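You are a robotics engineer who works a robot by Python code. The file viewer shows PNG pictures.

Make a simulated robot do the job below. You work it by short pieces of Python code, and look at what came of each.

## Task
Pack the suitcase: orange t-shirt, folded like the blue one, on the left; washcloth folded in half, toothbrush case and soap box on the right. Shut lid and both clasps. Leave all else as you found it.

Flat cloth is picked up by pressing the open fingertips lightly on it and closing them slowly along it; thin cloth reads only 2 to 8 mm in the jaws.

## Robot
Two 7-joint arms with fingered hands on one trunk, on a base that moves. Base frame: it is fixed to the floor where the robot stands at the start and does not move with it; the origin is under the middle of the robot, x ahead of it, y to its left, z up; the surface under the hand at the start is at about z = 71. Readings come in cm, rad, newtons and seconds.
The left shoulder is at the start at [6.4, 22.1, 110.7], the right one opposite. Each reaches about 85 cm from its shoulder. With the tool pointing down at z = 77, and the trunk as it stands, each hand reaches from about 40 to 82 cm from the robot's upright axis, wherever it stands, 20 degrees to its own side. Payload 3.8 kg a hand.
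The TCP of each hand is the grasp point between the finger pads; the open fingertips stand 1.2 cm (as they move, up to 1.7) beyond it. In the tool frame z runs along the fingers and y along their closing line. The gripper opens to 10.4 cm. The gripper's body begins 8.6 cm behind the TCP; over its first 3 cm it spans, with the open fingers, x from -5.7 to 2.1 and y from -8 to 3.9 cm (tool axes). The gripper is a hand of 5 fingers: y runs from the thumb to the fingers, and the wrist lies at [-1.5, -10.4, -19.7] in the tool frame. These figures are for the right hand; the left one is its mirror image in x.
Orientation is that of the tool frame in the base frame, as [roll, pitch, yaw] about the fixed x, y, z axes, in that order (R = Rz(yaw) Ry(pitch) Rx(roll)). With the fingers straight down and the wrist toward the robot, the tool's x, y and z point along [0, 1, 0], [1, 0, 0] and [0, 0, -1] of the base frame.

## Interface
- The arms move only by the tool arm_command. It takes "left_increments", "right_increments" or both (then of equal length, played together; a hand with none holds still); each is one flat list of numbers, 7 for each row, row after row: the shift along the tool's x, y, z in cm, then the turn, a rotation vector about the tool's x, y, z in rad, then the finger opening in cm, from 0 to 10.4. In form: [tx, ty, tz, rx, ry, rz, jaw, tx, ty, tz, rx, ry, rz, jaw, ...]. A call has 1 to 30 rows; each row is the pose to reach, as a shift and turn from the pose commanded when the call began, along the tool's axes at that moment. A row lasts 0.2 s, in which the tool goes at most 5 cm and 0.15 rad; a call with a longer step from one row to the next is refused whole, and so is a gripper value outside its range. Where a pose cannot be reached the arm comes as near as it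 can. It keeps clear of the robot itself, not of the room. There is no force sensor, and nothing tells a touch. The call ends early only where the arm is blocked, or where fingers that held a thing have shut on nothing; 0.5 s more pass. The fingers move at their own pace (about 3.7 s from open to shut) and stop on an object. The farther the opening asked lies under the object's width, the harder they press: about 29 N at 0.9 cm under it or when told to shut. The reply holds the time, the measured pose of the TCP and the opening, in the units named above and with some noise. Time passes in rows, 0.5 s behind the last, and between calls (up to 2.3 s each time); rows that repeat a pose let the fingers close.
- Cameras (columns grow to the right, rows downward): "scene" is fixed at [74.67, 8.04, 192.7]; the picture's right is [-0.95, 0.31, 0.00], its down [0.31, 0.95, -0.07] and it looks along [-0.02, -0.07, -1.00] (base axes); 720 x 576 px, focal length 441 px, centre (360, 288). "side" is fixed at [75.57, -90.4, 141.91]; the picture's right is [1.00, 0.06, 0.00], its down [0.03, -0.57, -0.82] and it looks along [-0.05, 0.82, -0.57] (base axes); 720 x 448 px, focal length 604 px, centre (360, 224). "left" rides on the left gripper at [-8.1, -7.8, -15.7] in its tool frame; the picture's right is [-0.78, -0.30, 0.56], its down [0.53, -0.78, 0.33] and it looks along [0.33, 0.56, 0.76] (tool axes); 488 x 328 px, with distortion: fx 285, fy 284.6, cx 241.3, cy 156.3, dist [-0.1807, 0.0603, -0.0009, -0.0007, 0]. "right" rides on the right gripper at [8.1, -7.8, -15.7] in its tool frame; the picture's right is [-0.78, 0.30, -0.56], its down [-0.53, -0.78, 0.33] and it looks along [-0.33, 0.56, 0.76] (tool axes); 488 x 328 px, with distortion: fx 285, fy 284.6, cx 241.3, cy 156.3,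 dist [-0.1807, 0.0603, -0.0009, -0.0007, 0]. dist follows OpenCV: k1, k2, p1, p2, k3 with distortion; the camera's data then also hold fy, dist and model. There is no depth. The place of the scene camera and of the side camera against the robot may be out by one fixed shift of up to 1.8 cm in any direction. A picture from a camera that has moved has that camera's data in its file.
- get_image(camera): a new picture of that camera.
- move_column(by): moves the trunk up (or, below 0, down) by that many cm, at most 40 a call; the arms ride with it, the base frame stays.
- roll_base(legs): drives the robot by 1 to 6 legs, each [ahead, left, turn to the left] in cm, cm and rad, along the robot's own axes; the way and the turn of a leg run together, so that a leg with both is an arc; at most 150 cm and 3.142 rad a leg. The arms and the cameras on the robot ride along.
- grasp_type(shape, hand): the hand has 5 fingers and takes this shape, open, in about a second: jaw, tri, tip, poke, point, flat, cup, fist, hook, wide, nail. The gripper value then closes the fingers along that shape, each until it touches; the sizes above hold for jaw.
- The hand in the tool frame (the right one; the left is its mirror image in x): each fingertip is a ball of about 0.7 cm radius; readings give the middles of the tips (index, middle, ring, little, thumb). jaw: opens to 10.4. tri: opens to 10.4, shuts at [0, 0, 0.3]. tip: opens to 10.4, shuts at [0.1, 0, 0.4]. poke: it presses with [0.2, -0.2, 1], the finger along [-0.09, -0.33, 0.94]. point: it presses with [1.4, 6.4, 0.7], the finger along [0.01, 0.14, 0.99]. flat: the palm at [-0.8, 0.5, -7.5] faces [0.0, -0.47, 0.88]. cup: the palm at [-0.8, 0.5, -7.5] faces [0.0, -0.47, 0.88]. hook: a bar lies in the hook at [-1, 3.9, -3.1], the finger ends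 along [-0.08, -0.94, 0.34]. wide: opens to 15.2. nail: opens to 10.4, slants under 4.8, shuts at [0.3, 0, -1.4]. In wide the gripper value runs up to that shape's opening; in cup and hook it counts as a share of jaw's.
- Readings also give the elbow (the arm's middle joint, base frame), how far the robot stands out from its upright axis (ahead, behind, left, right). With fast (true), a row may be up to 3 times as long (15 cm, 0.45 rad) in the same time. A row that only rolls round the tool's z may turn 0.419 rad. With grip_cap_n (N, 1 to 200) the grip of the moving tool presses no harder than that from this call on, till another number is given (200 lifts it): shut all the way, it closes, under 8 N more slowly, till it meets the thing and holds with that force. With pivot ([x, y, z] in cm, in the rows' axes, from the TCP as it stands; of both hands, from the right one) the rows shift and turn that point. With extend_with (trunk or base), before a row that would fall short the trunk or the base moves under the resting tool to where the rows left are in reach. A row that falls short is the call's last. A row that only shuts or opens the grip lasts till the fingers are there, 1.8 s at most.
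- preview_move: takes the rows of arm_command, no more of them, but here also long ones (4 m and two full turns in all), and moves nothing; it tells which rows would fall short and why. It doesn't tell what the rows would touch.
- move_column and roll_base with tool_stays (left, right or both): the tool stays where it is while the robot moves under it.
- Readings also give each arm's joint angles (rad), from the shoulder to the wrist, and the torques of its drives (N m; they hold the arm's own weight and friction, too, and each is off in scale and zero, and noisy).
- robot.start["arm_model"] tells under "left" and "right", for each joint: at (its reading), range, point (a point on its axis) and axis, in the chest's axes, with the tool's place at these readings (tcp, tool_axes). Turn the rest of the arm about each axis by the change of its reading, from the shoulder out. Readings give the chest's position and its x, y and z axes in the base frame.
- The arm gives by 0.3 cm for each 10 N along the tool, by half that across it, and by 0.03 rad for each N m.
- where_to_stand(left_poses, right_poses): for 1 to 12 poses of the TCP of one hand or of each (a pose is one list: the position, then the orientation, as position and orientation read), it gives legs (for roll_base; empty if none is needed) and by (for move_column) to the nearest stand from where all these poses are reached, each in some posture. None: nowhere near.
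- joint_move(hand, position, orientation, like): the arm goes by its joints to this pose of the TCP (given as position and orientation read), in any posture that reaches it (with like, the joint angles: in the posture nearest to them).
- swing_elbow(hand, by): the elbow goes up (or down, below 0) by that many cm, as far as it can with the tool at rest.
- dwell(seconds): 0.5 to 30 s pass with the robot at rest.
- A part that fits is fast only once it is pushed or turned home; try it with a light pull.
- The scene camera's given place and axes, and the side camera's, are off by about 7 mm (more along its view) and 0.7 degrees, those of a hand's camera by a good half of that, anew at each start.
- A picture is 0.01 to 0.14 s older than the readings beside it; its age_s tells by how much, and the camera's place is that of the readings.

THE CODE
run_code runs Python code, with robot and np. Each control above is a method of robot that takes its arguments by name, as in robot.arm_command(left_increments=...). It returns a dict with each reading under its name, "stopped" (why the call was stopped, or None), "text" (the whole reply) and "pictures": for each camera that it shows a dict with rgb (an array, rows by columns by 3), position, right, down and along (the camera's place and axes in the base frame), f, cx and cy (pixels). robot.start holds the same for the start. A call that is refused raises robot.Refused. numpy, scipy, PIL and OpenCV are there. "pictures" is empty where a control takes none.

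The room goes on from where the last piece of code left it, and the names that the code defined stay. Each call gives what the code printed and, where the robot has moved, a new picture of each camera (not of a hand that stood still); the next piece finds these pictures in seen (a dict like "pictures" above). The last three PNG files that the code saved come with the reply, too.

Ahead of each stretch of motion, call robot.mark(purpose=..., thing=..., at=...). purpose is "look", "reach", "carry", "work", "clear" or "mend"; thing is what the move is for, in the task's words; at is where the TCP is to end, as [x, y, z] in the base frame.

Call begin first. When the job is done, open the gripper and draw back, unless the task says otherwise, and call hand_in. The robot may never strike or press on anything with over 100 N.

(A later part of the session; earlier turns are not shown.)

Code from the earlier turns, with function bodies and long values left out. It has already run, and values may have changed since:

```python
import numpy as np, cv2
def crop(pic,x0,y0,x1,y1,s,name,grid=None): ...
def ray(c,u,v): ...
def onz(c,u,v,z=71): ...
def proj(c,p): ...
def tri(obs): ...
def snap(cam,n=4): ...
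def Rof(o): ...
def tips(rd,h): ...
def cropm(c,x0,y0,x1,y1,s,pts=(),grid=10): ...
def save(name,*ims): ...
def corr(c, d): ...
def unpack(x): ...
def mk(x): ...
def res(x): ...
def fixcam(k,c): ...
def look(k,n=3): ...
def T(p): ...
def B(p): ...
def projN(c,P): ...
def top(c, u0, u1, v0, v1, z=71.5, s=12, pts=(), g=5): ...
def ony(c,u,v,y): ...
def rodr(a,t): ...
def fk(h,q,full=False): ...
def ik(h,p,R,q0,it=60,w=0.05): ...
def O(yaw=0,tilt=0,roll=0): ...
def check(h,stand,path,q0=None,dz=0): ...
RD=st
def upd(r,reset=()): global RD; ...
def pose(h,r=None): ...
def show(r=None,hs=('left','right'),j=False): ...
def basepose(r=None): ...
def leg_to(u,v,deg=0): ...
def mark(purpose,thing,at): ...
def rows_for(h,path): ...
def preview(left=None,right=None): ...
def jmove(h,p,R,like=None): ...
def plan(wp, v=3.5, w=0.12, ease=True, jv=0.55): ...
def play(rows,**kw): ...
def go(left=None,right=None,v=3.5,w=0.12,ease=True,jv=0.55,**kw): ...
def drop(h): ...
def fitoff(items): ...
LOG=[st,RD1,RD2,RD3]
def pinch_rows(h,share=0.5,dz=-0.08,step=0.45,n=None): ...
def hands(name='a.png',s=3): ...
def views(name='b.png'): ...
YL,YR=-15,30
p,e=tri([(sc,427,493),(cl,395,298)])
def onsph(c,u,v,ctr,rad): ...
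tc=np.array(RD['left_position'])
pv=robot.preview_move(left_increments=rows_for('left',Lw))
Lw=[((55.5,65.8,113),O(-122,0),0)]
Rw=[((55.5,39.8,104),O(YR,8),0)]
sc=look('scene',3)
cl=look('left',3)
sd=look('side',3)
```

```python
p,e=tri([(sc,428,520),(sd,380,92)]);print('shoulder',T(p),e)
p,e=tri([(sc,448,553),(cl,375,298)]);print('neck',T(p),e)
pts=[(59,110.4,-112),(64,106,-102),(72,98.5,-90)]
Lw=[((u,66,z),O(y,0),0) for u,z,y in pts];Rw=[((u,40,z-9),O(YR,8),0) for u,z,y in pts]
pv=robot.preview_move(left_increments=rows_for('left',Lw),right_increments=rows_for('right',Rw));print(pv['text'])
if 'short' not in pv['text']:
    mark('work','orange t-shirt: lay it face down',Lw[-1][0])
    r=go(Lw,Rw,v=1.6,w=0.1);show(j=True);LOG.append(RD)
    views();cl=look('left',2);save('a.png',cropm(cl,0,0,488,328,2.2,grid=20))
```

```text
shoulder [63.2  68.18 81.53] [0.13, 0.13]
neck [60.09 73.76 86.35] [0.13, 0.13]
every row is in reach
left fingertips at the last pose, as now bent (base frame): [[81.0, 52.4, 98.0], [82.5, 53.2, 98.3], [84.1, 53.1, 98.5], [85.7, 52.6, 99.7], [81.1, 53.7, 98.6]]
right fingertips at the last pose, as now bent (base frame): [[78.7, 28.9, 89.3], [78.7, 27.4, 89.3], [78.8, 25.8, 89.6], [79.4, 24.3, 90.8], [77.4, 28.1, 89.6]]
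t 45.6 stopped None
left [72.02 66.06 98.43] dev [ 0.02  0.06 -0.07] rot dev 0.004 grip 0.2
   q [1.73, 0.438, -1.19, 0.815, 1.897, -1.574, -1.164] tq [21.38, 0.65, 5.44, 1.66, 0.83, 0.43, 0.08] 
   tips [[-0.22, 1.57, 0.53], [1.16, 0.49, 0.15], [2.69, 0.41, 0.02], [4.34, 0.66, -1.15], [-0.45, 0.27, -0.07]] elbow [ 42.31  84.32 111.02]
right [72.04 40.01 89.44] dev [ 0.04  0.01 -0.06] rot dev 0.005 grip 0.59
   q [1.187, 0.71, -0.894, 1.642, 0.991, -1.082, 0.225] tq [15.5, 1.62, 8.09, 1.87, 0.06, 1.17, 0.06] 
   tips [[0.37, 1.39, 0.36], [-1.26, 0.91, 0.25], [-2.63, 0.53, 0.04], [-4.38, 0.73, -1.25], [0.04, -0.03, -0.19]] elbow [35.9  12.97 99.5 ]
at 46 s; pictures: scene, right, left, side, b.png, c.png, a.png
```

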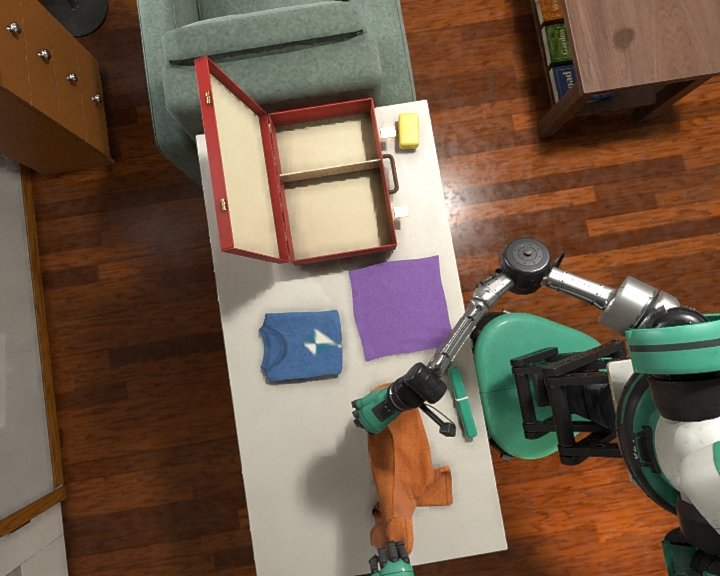

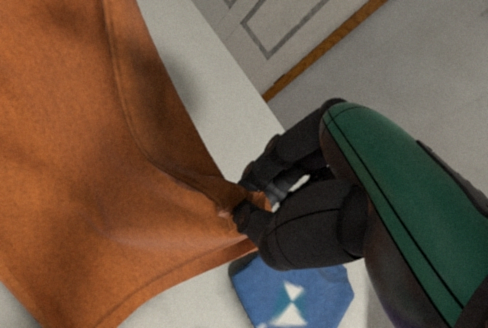

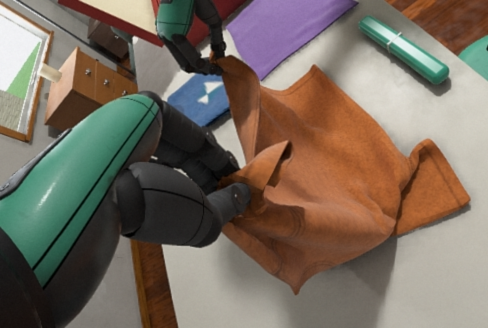

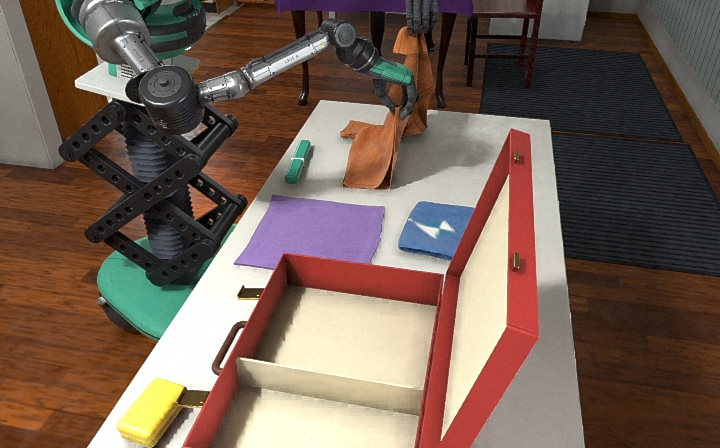

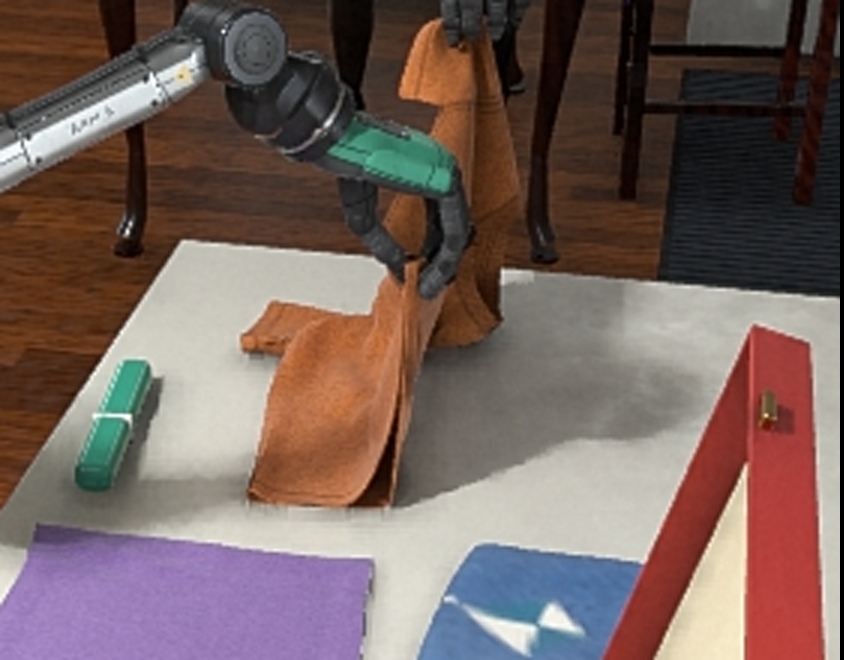

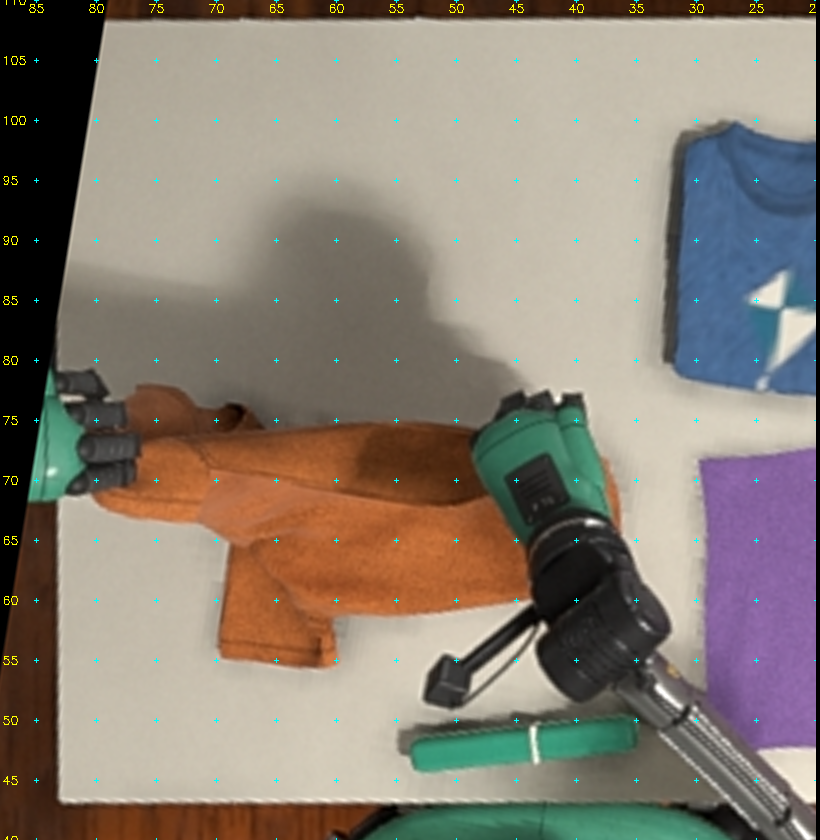

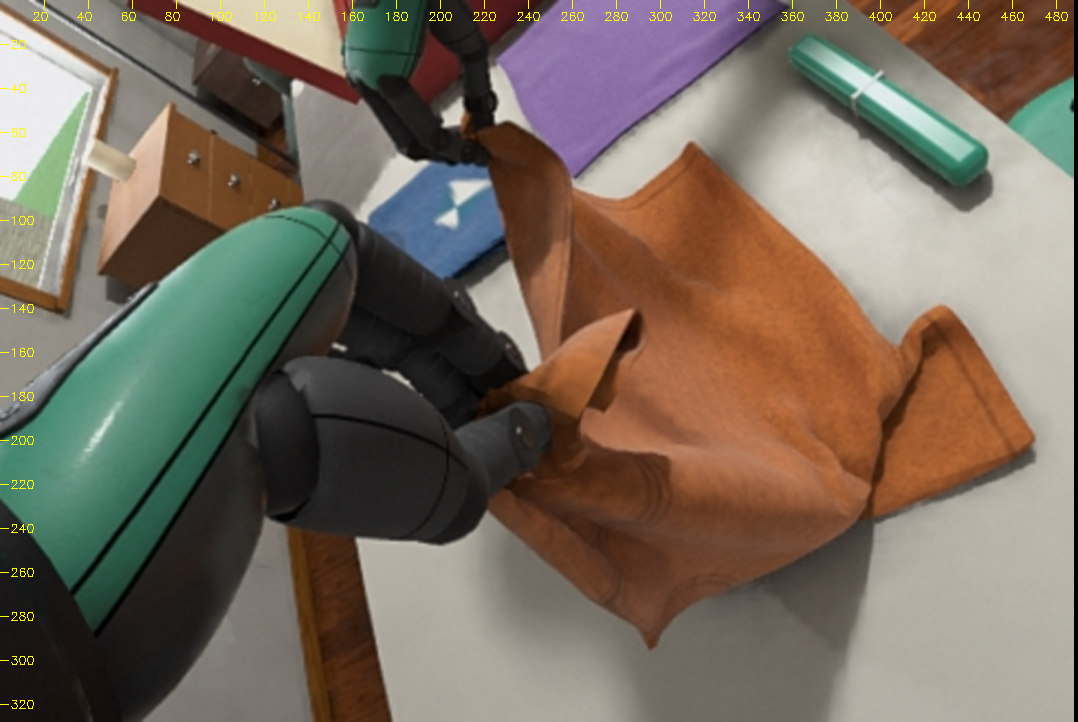

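```python
Lw=[((69,66.5,103.5),O(-55,5),0)];Rw=[((69,40.5,94.5),O(YR,8),0)]
mark('mend','orange t-shirt: swing the collar outward',Lw[-1][0])
r=go(Lw,Rw,v=1.2,w=0.08);show(j=True);LOG.append(RD)
views();cl=look('left',2);save('a.png',cropm(cl,0,0,488,328,2.2,grid=20))
```

```text
t 48.9 stopped None
left [ 69.03  66.55 103.45] dev [ 0.03  0.05 -0.05] rot dev 0.005 grip 0.2
   q [1.74, 0.806, -1.21, 1.464, 1.747, -1.218, -0.318] tq [18.25, -0.33, 7.54, 0.41, 0.1, 0.94, 0.04] 
   tips [[-0.22, 1.57, 0.53], [1.07, 0.53, 0.33], [2.69, 0.41, 0.02], [4.34, 0.66, -1.15], [-0.27, 0.27, -0.1]] elbow [ 36.89  93.61 111.31]
right [69.02 40.49 94.42] dev [ 0.02 -0.01 -0.08] rot dev 0.004 grip 0.59
   q [1.248, 0.759, -0.871, 1.782, 1.025, -1.204, 0.311] tq [15.7, 1.03, 8.11, 0.58, 0.08, 1.06, -0.03] 
   tips [[0.37, 1.39, 0.36], [-1.26, 0.91, 0.25], [-2.63, 0.53, 0.04], [-4.38, 0.73, -1.25], [0.04, -0.03, -0.19]] elbow [ 35.8   11.7  101.19]
at 49 s; pictures: scene, right, left, side, b.png, c.png, a.png
```

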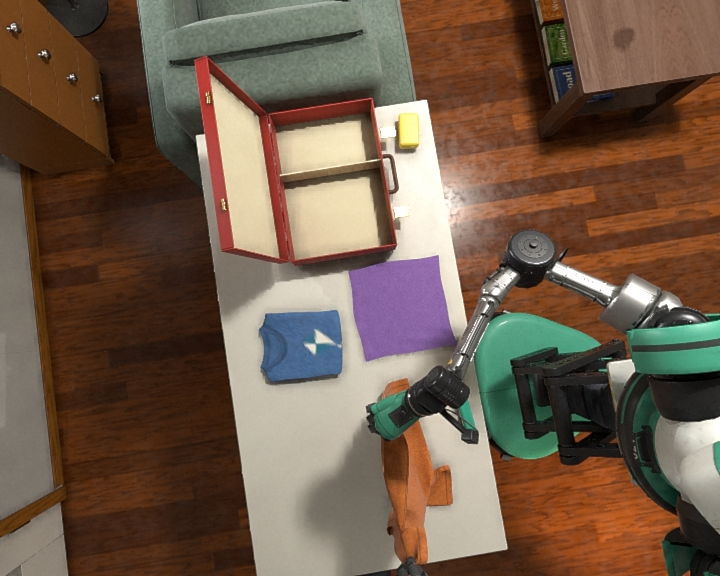

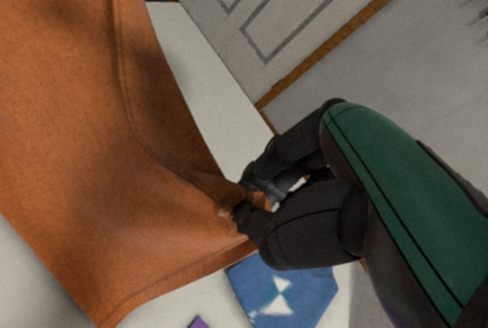

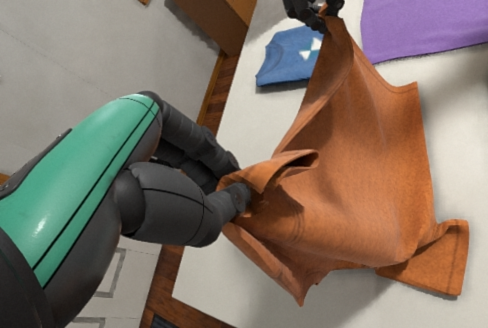

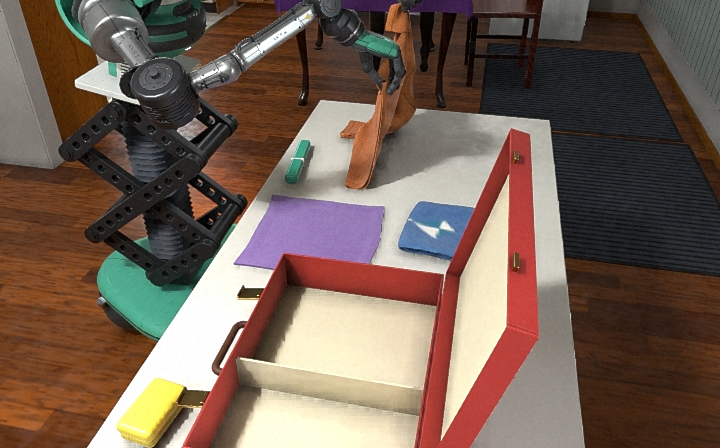

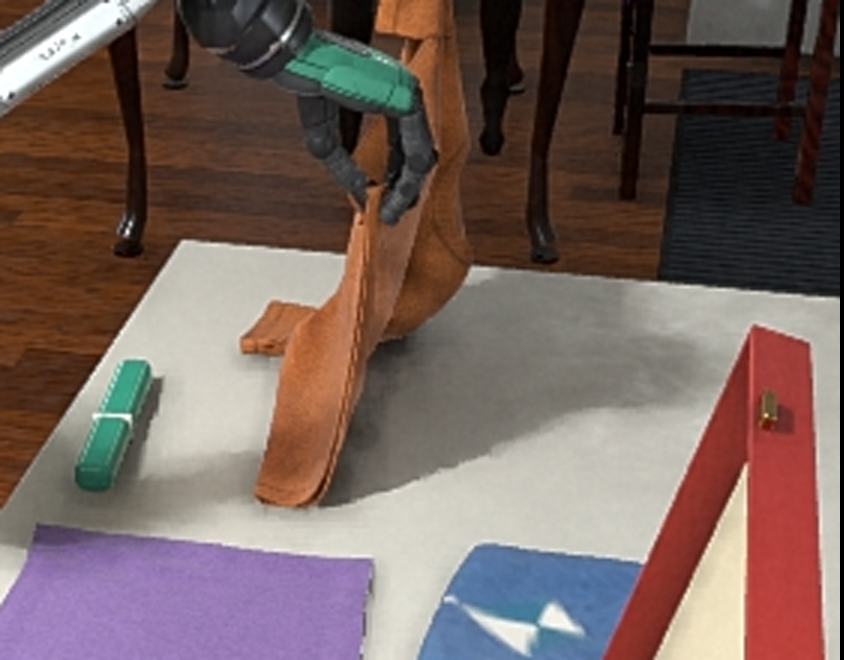

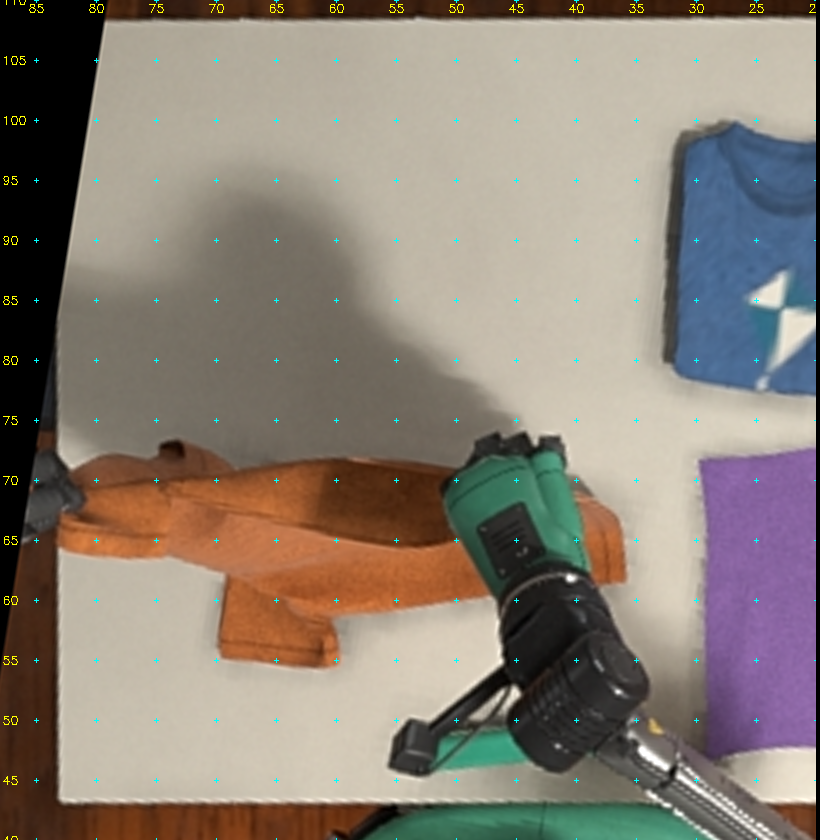

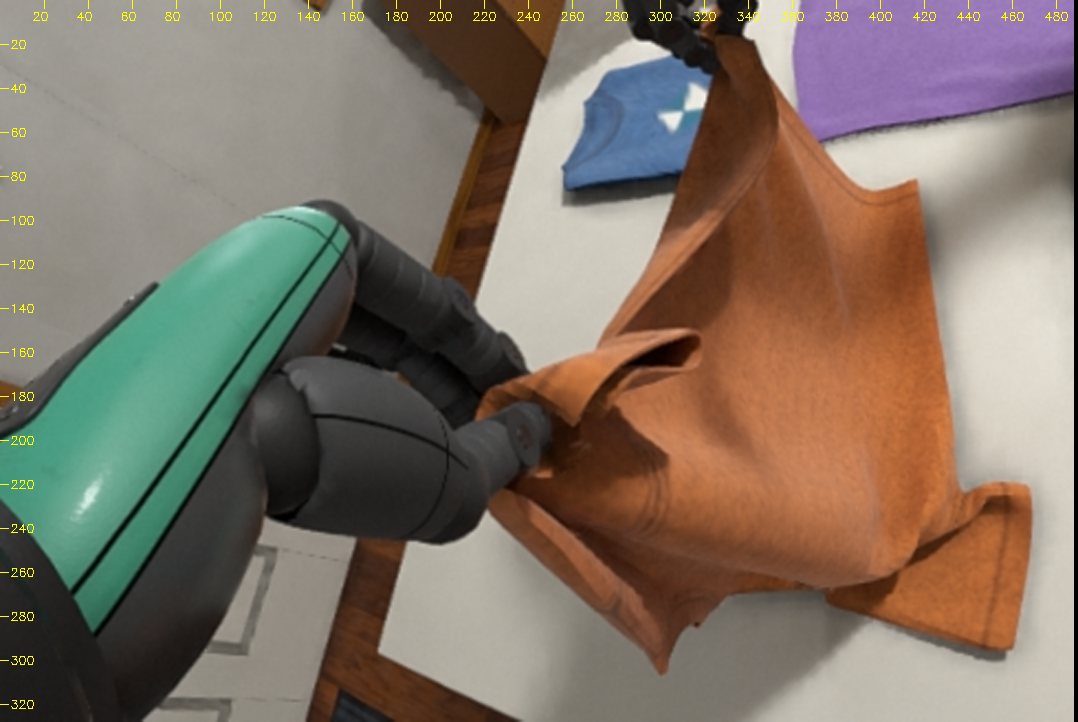

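```python
Lw=[((59,66.3,112),O(-65,4),0),((48.5,66.3,118.5),O(-80,0),0)];Rw=[((59,40.3,103),O(YR,8),0),((48.5,40.3,109.6),O(YR,8),0)]
pv=robot.preview_move(left_increments=rows_for('left',Lw),right_increments=rows_for('right',Rw));print(pv['text'])
if 'short' not in pv['text']:
    mark('mend','orange t-shirt: let it hang straight',Lw[-1][0])
    r=go(Lw,Rw,v=1.8,w=0.08);show(j=True);LOG.append(RD)
    sc=look('scene',3);cl=look('left',3);sd=look('side',3)
    save('a.png',cropm(sc,420,400,560,576,5,grid=10),cropm(sd,270,0,390,200,4.4,grid=10));save('b.png',cropm(cl,0,0,488,328,2.4,grid=20))
```

```text
every row is in reach
left fingertips at the last pose, as now bent (base frame): [[58.1, 56.3, 118.0], [59.5, 57.4, 118.2], [61.1, 57.6, 118.5], [62.7, 57.4, 119.7], [58.1, 57.6, 118.6]]
right fingertips at the last pose, as now bent (base frame): [[55.5, 32.9, 109.4], [55.6, 31.4, 109.4], [55.7, 29.8, 109.7], [56.3, 28.3, 110.9], [54.2, 32.1, 109.7]]
t 52.8 stopped None
left [ 48.53  66.43 118.48] dev [ 0.03  0.13 -0.02] rot dev 0.006 grip 0.2
   q [1.979, 0.948, -0.995, 1.798, 2.162, -1.639, -0.29] tq [13.7, -1.43, 5.82, -2.56, 0.24, 0.72, 0.07] 
   tips [[-0.22, 1.57, 0.53], [1.07, 0.53, 0.33], [2.69, 0.41, 0.02], [4.34, 0.66, -1.15], [-0.39, 0.3, -0.1]] elbow [ 32.88  96.59 116.5 ]
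right [ 48.5   40.28 109.57] dev [ 0.   -0.02 -0.03] rot dev 0.003 grip 0.59
   q [1.442, 0.981, -0.576, 2.386, 1.412, -1.637, 0.724] tq [10.58, 0.81, 5.81, -3.65, -0.2, 0.85, -0.03] 
   tips [[0.37, 1.39, 0.36], [-1.26, 0.91, 0.25], [-2.63, 0.53, 0.04], [-4.38, 0.73, -1.25], [-0.12, -0.05, -0.12]] elbow [ 32.45   6.78 107.7 ]
at 54 s; pictures: scene, right, left, side, a.png, b.png
```

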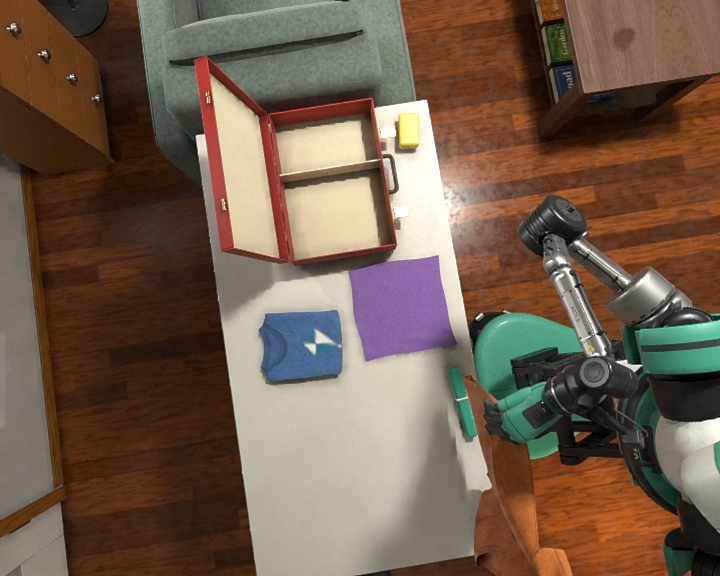

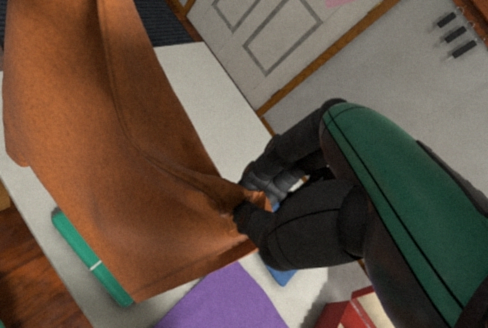

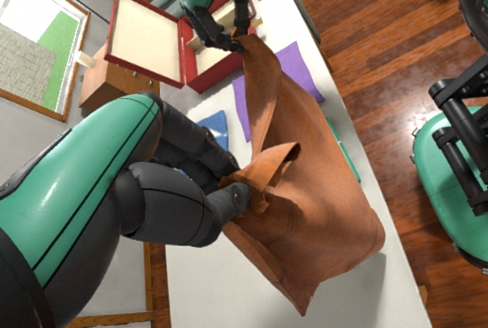

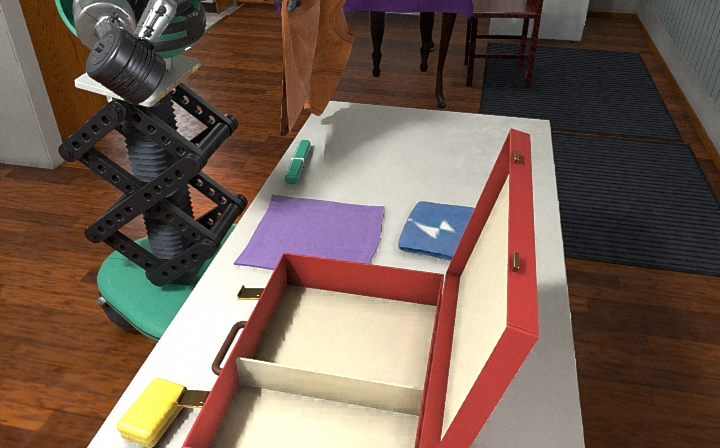

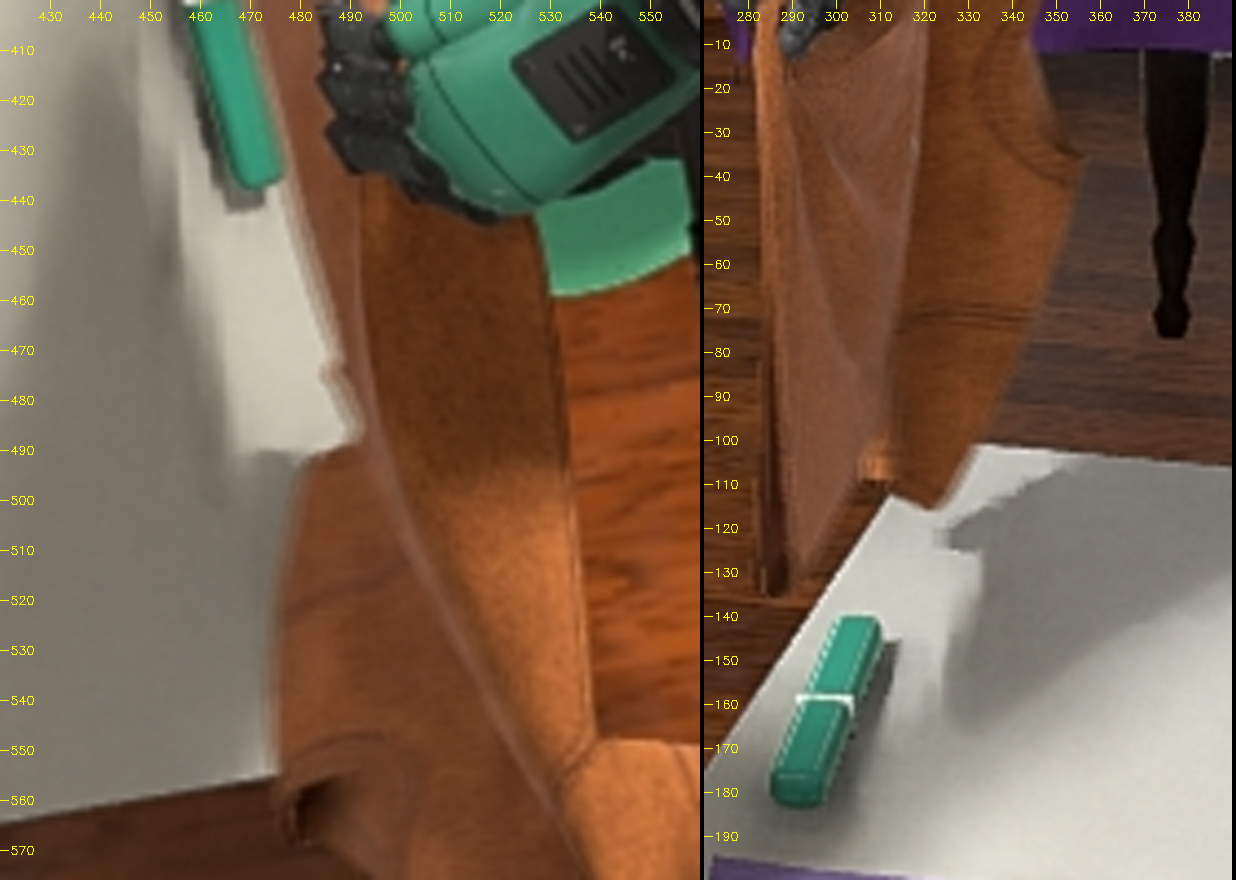

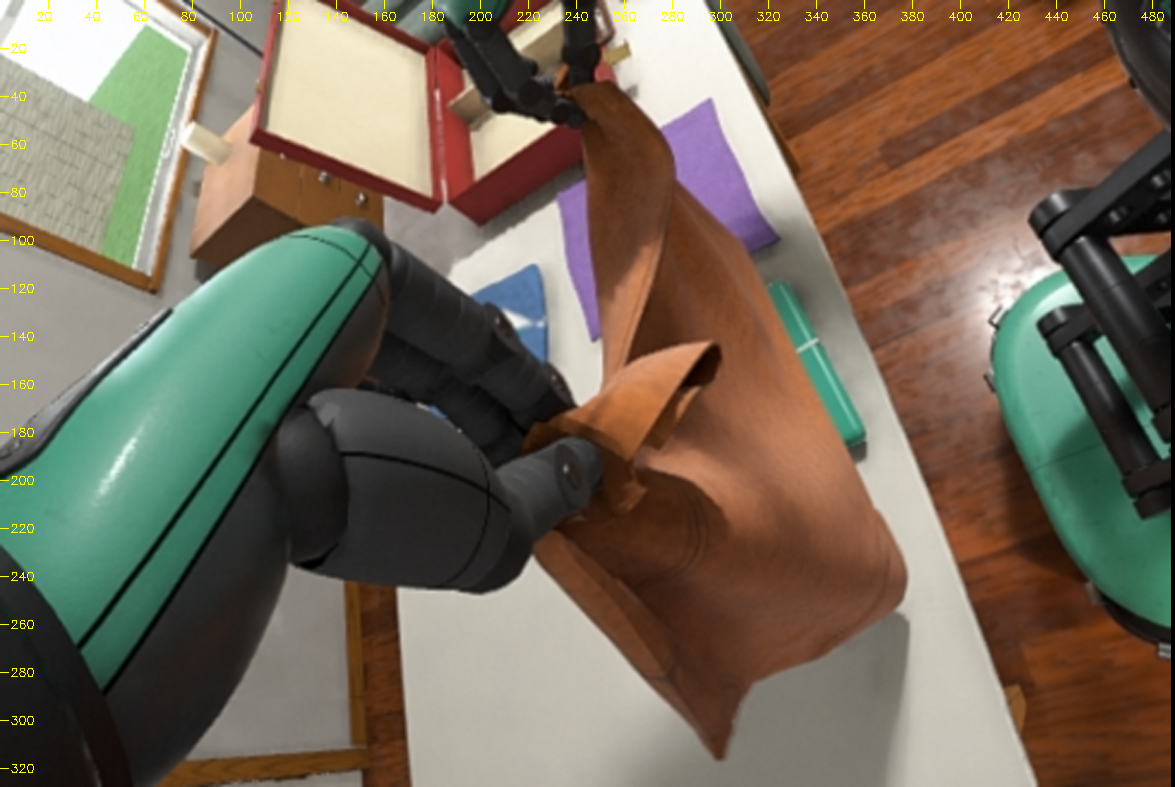

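```python
p,e=tri([(sc,478,566),(sd,356.5,35.5)]);print('lower neck',T(p),e)
print('upper neck',T(onsph(cl,300,316,np.array(RD['left_position']),20)))
Lw=[((48.5,66.3,118),O(-42,4),0)];Rw=[((48.5,40.3,109.1),O(YR,8),0)]
mark('mend','orange t-shirt: let it hang straight',Lw[-1][0])
r=go(Lw,Rw,v=1.8,w=0.07);show(j=True);LOG.append(RD)
sc=look('scene',3);cl=look('left',3);sd=look('side',3)
save('a.png',cropm(sc,420,400,560,576,5,grid=10),cropm(sd,270,0,390,200,4.4,grid=10));save('b.png',cropm(cl,0,0,488,328,2.4,grid=20))
```

```text
lower neck [55.59 73.47 94.03] [0.31, 0.31]
upper neck [ 53.59  74.92 101.09]
t 56.7 stopped None
left [ 48.49  66.38 117.92] dev [-0.01  0.08 -0.08] rot dev 0.004 grip 0.2
   q [2.084, 1.087, -1.051, 2.066, 1.874, -1.511, 0.391] tq [10.46, -1.52, 6.02, -3.32, -0.62, 0.96, 0.02] 
   tips [[-0.22, 1.57, 0.53], [1.07, 0.53, 0.33], [2.69, 0.41, 0.02], [4.34, 0.66, -1.15], [-0.39, 0.3, -0.1]] elbow [ 29.14  99.05 117.09]
right [ 48.52  40.27 109.09] dev [ 0.02 -0.03 -0.01] rot dev 0.002 grip 0.59
   q [1.431, 0.988, -0.576, 2.391, 1.408, -1.628, 0.723] tq [10.05, 0.78, 5.66, -3.27, -0.26, 0.89, 0.03] 
   tips [[0.37, 1.39, 0.36], [-1.26, 0.91, 0.25], [-2.63, 0.53, 0.04], [-4.38, 0.73, -1.25], [-0.12, -0.05, -0.12]] elbow [ 32.36   6.67 107.39]
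at 57 s; pictures: scene, right, left, side, a.png, b.png
```

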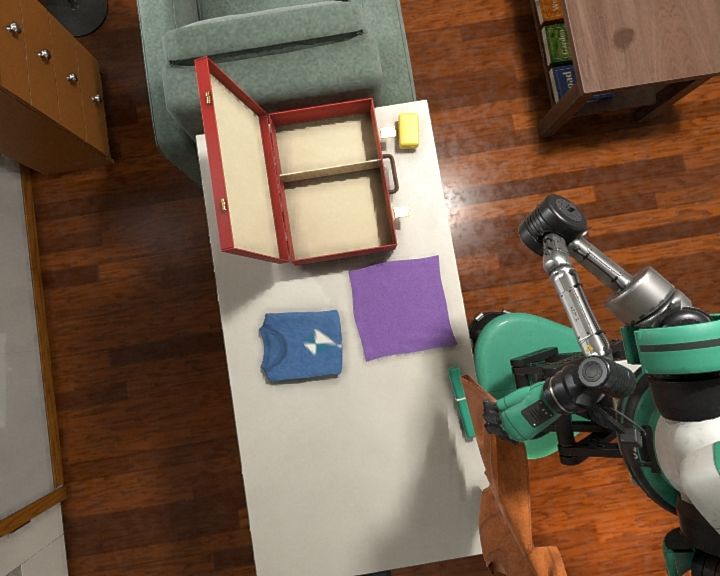

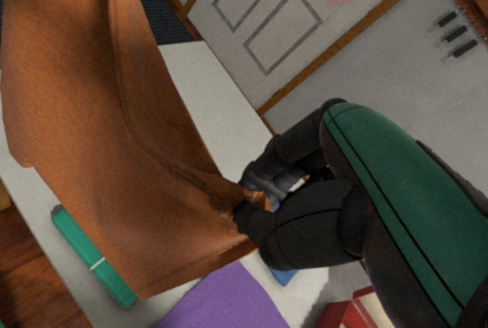

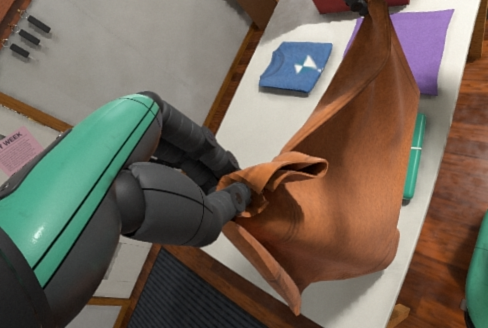

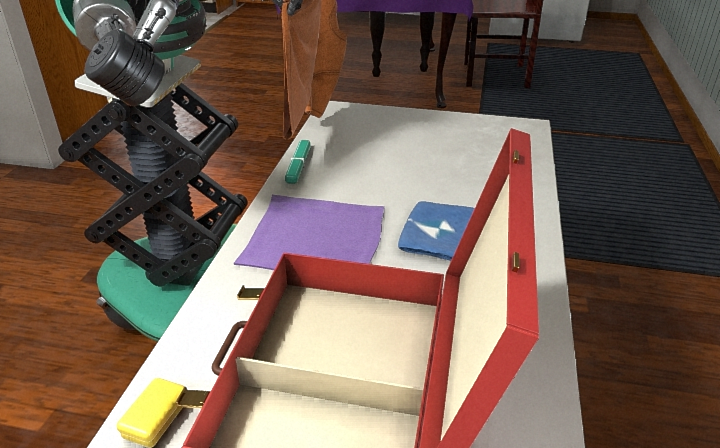

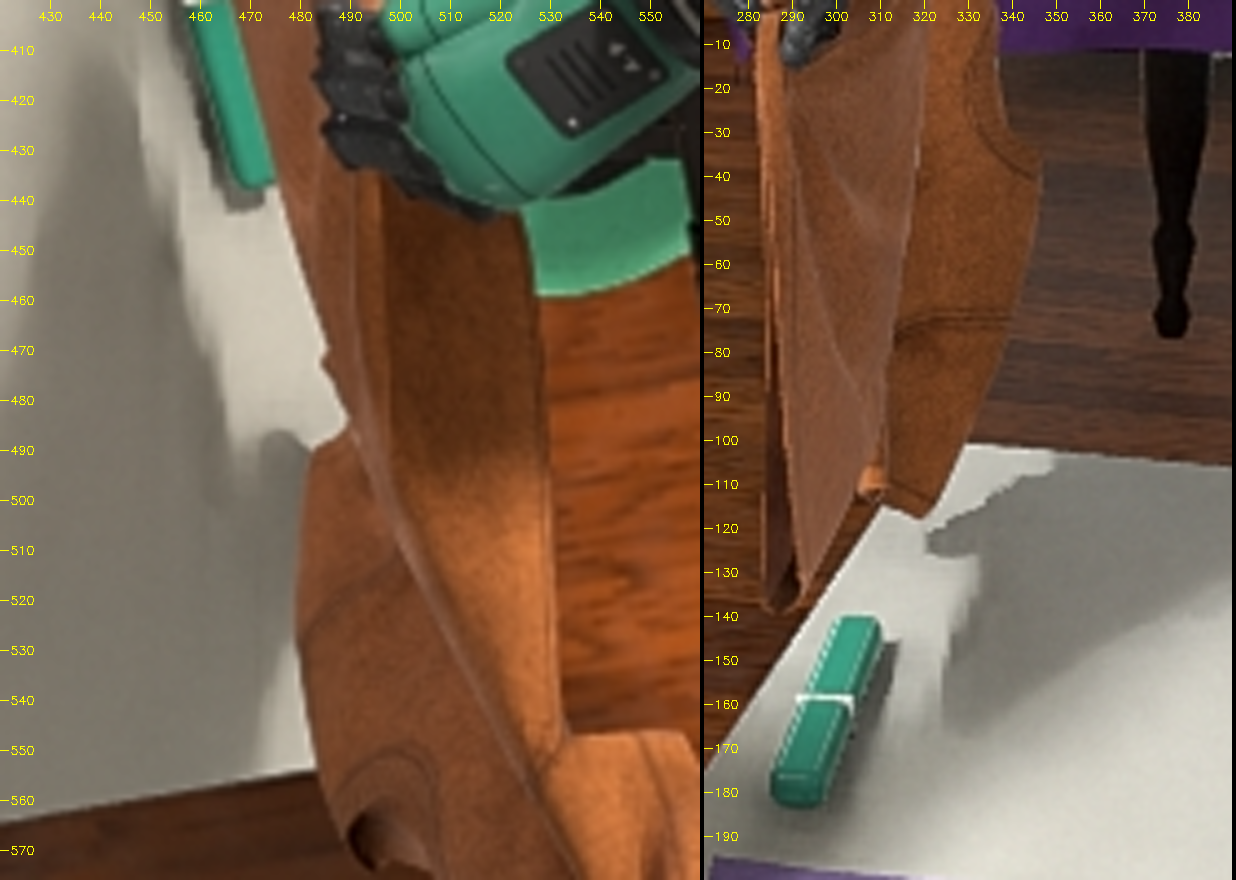

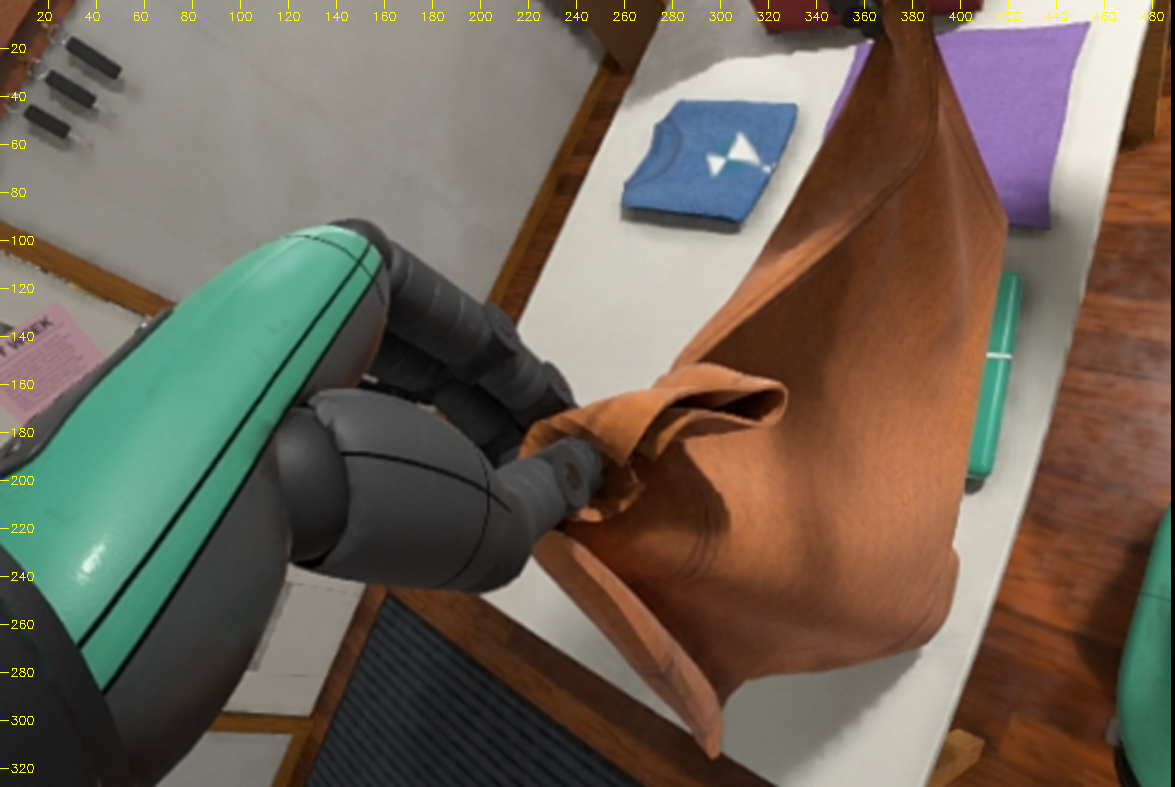

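```python
pts=[(51.5,115.2,-32),(56.5,110.8,-25),(62.5,105.4,-25)]
Lw=[((u,66.3,z),O(y,6),0) for u,z,y in pts];Rw=[((u,40.3,z-8.9),O(YR,8),0) for u,z,y in pts]
mark('work','orange t-shirt: lay it face down',Lw[-1][0])
r=go(Lw,Rw,v=1.3,w=0.07);show(j=True);LOG.append(RD)
views();cl=look('left',2);save('a.png',cropm(cl,0,0,488,328,2.2,grid=20))
```

```text
t 61.6 stopped None
left [ 62.49  66.4  105.38] dev [-0.01  0.1  -0.02] rot dev 0.002 grip 0.2
   q [1.874, 1.009, -1.316, 1.967, 1.381, -1.225, 0.564] tq [15.17, 0.0, 7.82, -1.04, -0.81, 0.77, 0.09] 
   tips [[-0.22, 1.57, 0.53], [1.07, 0.53, 0.33], [2.69, 0.41, 0.02], [4.34, 0.66, -1.15], [-0.28, 0.27, -0.13]] elbow [ 32.3   97.54 113.72]
right [62.54 40.31 96.45] dev [ 0.04  0.01 -0.05] rot dev 0.005 grip 0.59
   q [1.18, 0.888, -0.798, 2.053, 1.042, -1.274, 0.443] tq [13.39, 1.47, 7.77, 0.23, -0.04, 1.05, 0.04] 
   tips [[0.37, 1.39, 0.36], [-1.26, 0.91, 0.25], [-2.63, 0.53, 0.04], [-4.38, 0.73, -1.25], [-0.12, -0.05, -0.12]] elbow [ 32.82   8.81 101.58]
at 62 s; pictures: scene, right, left, side, b.png, c.png, a.png
```

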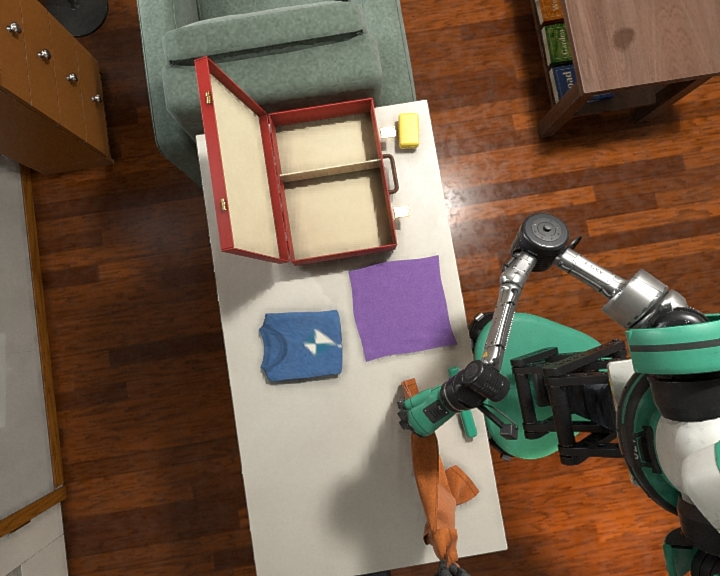

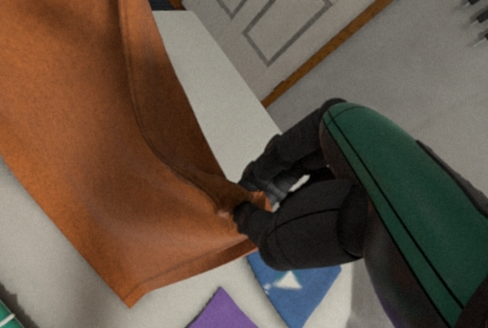

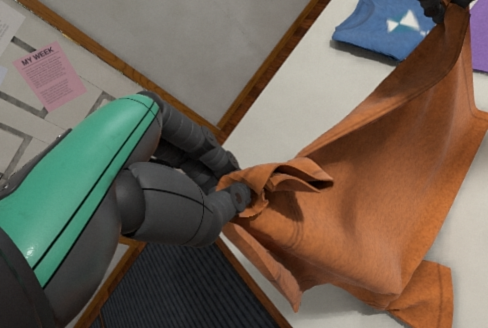

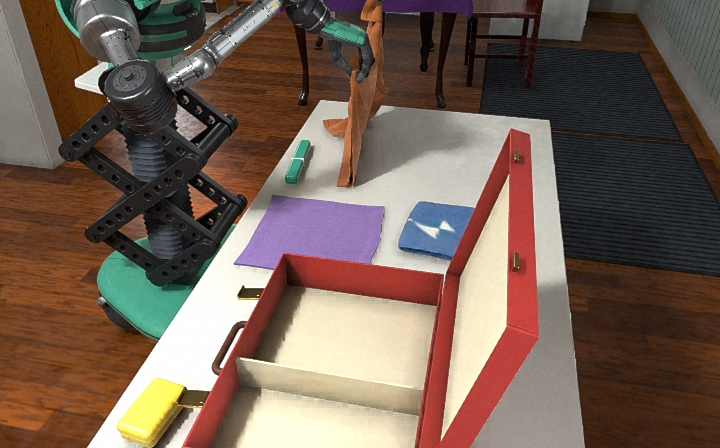

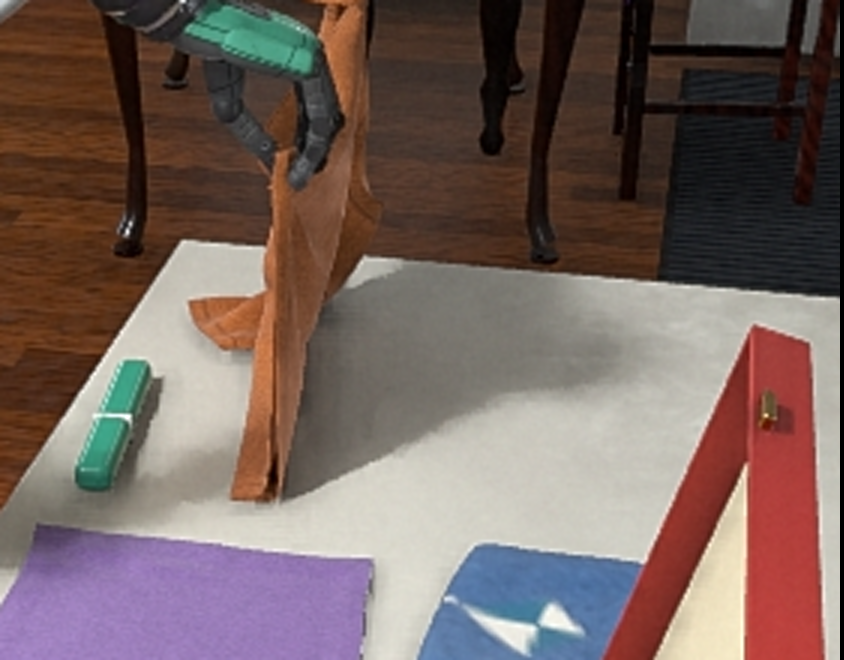

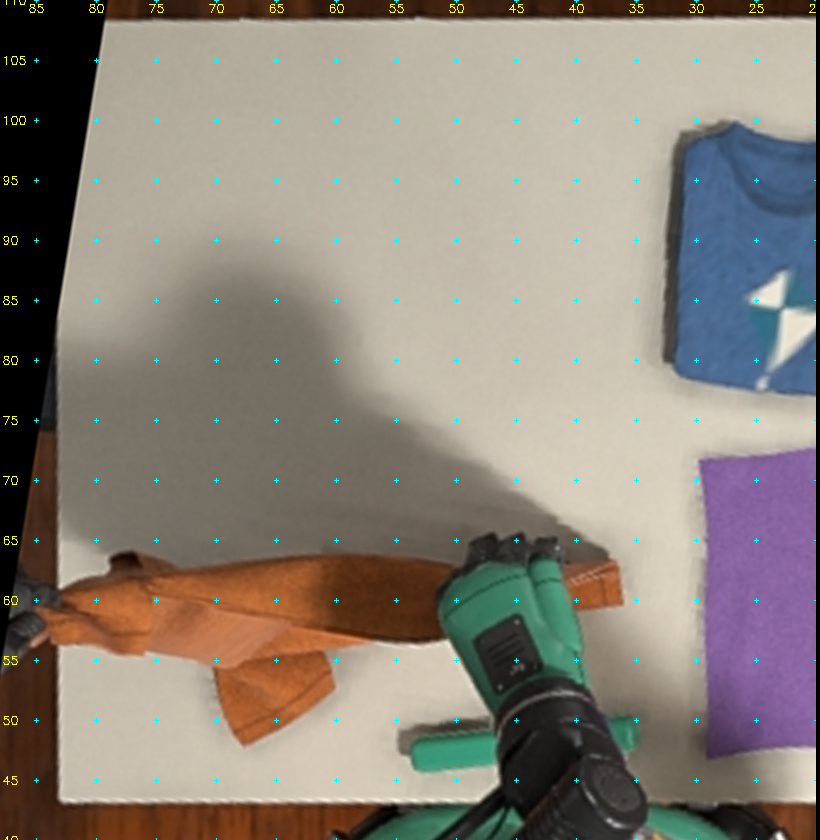

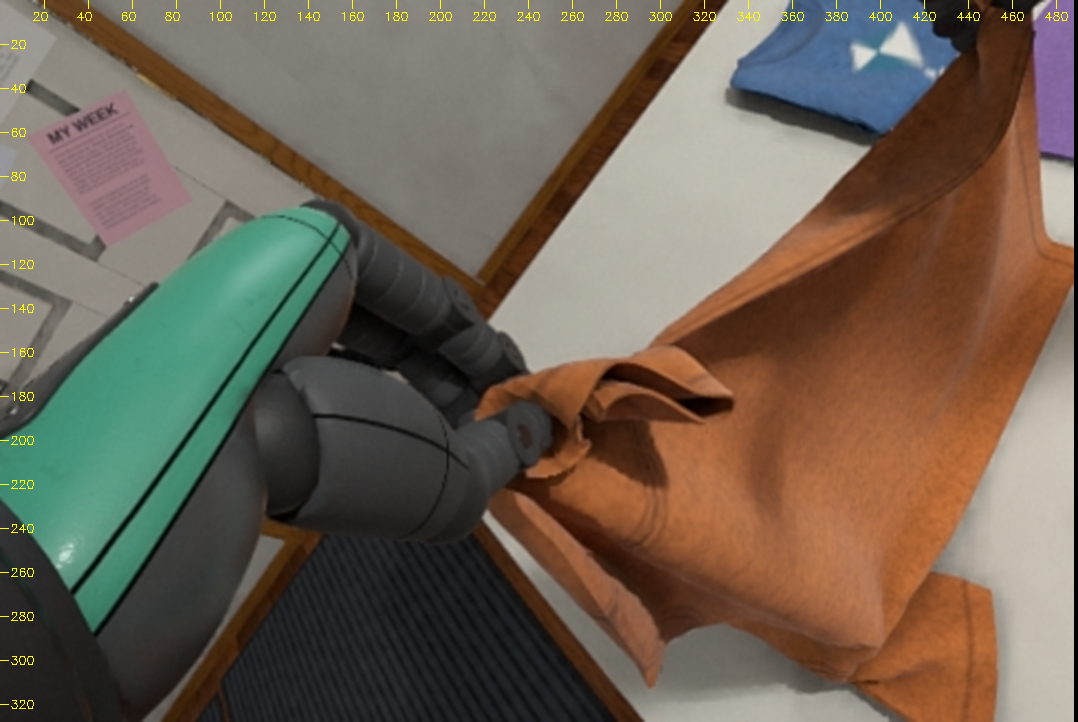

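```python
pts=[(67.5,102.2,-20),(73,97.5,-15)]
Lw=[((u,65.8,z),O(y,8),0) for u,z,y in pts];Rw=[((u,39.8,z-8.9),O(YR,8),0) for u,z,y in pts]
mark('work','orange t-shirt: lay it face down',Lw[-1][0])
r=go(Lw,Rw,v=1.3,w=0.07);show(j=True);LOG.append(RD)
views();cl=look('left',2);save('a.png',cropm(cl,0,0,488,328,2.2,grid=20))
```

```text
t 65.1 stopped None
left [73.   65.87 97.48] dev [ 0.    0.07 -0.02] rot dev 0.003 grip 0.2
   q [1.765, 0.798, -1.438, 1.653, 1.121, -1.063, 0.684] tq [18.24, 0.56, 8.05, -0.39, -1.04, 0.85, 0.02] 
   tips [[-0.22, 1.57, 0.53], [1.12, 0.62, 0.31], [2.69, 0.41, 0.02], [4.34, 0.66, -1.15], [-0.28, 0.27, -0.13]] elbow [ 37.15  93.24 111.09]
right [73.   39.81 88.57] dev [ 0.    0.01 -0.03] rot dev 0.003 grip 0.59
   q [1.196, 0.689, -0.906, 1.59, 0.991, -1.066, 0.195] tq [15.99, 1.59, 7.92, 1.86, 0.06, 1.22, 0.07] 
   tips [[0.37, 1.39, 0.36], [-1.26, 0.91, 0.25], [-2.63, 0.53, 0.04], [-4.38, 0.73, -1.25], [-0.12, -0.05, -0.12]] elbow [36.23 13.38 99.3 ]
at 66 s; pictures: scene, right, left, side, b.png, c.png, a.png
```

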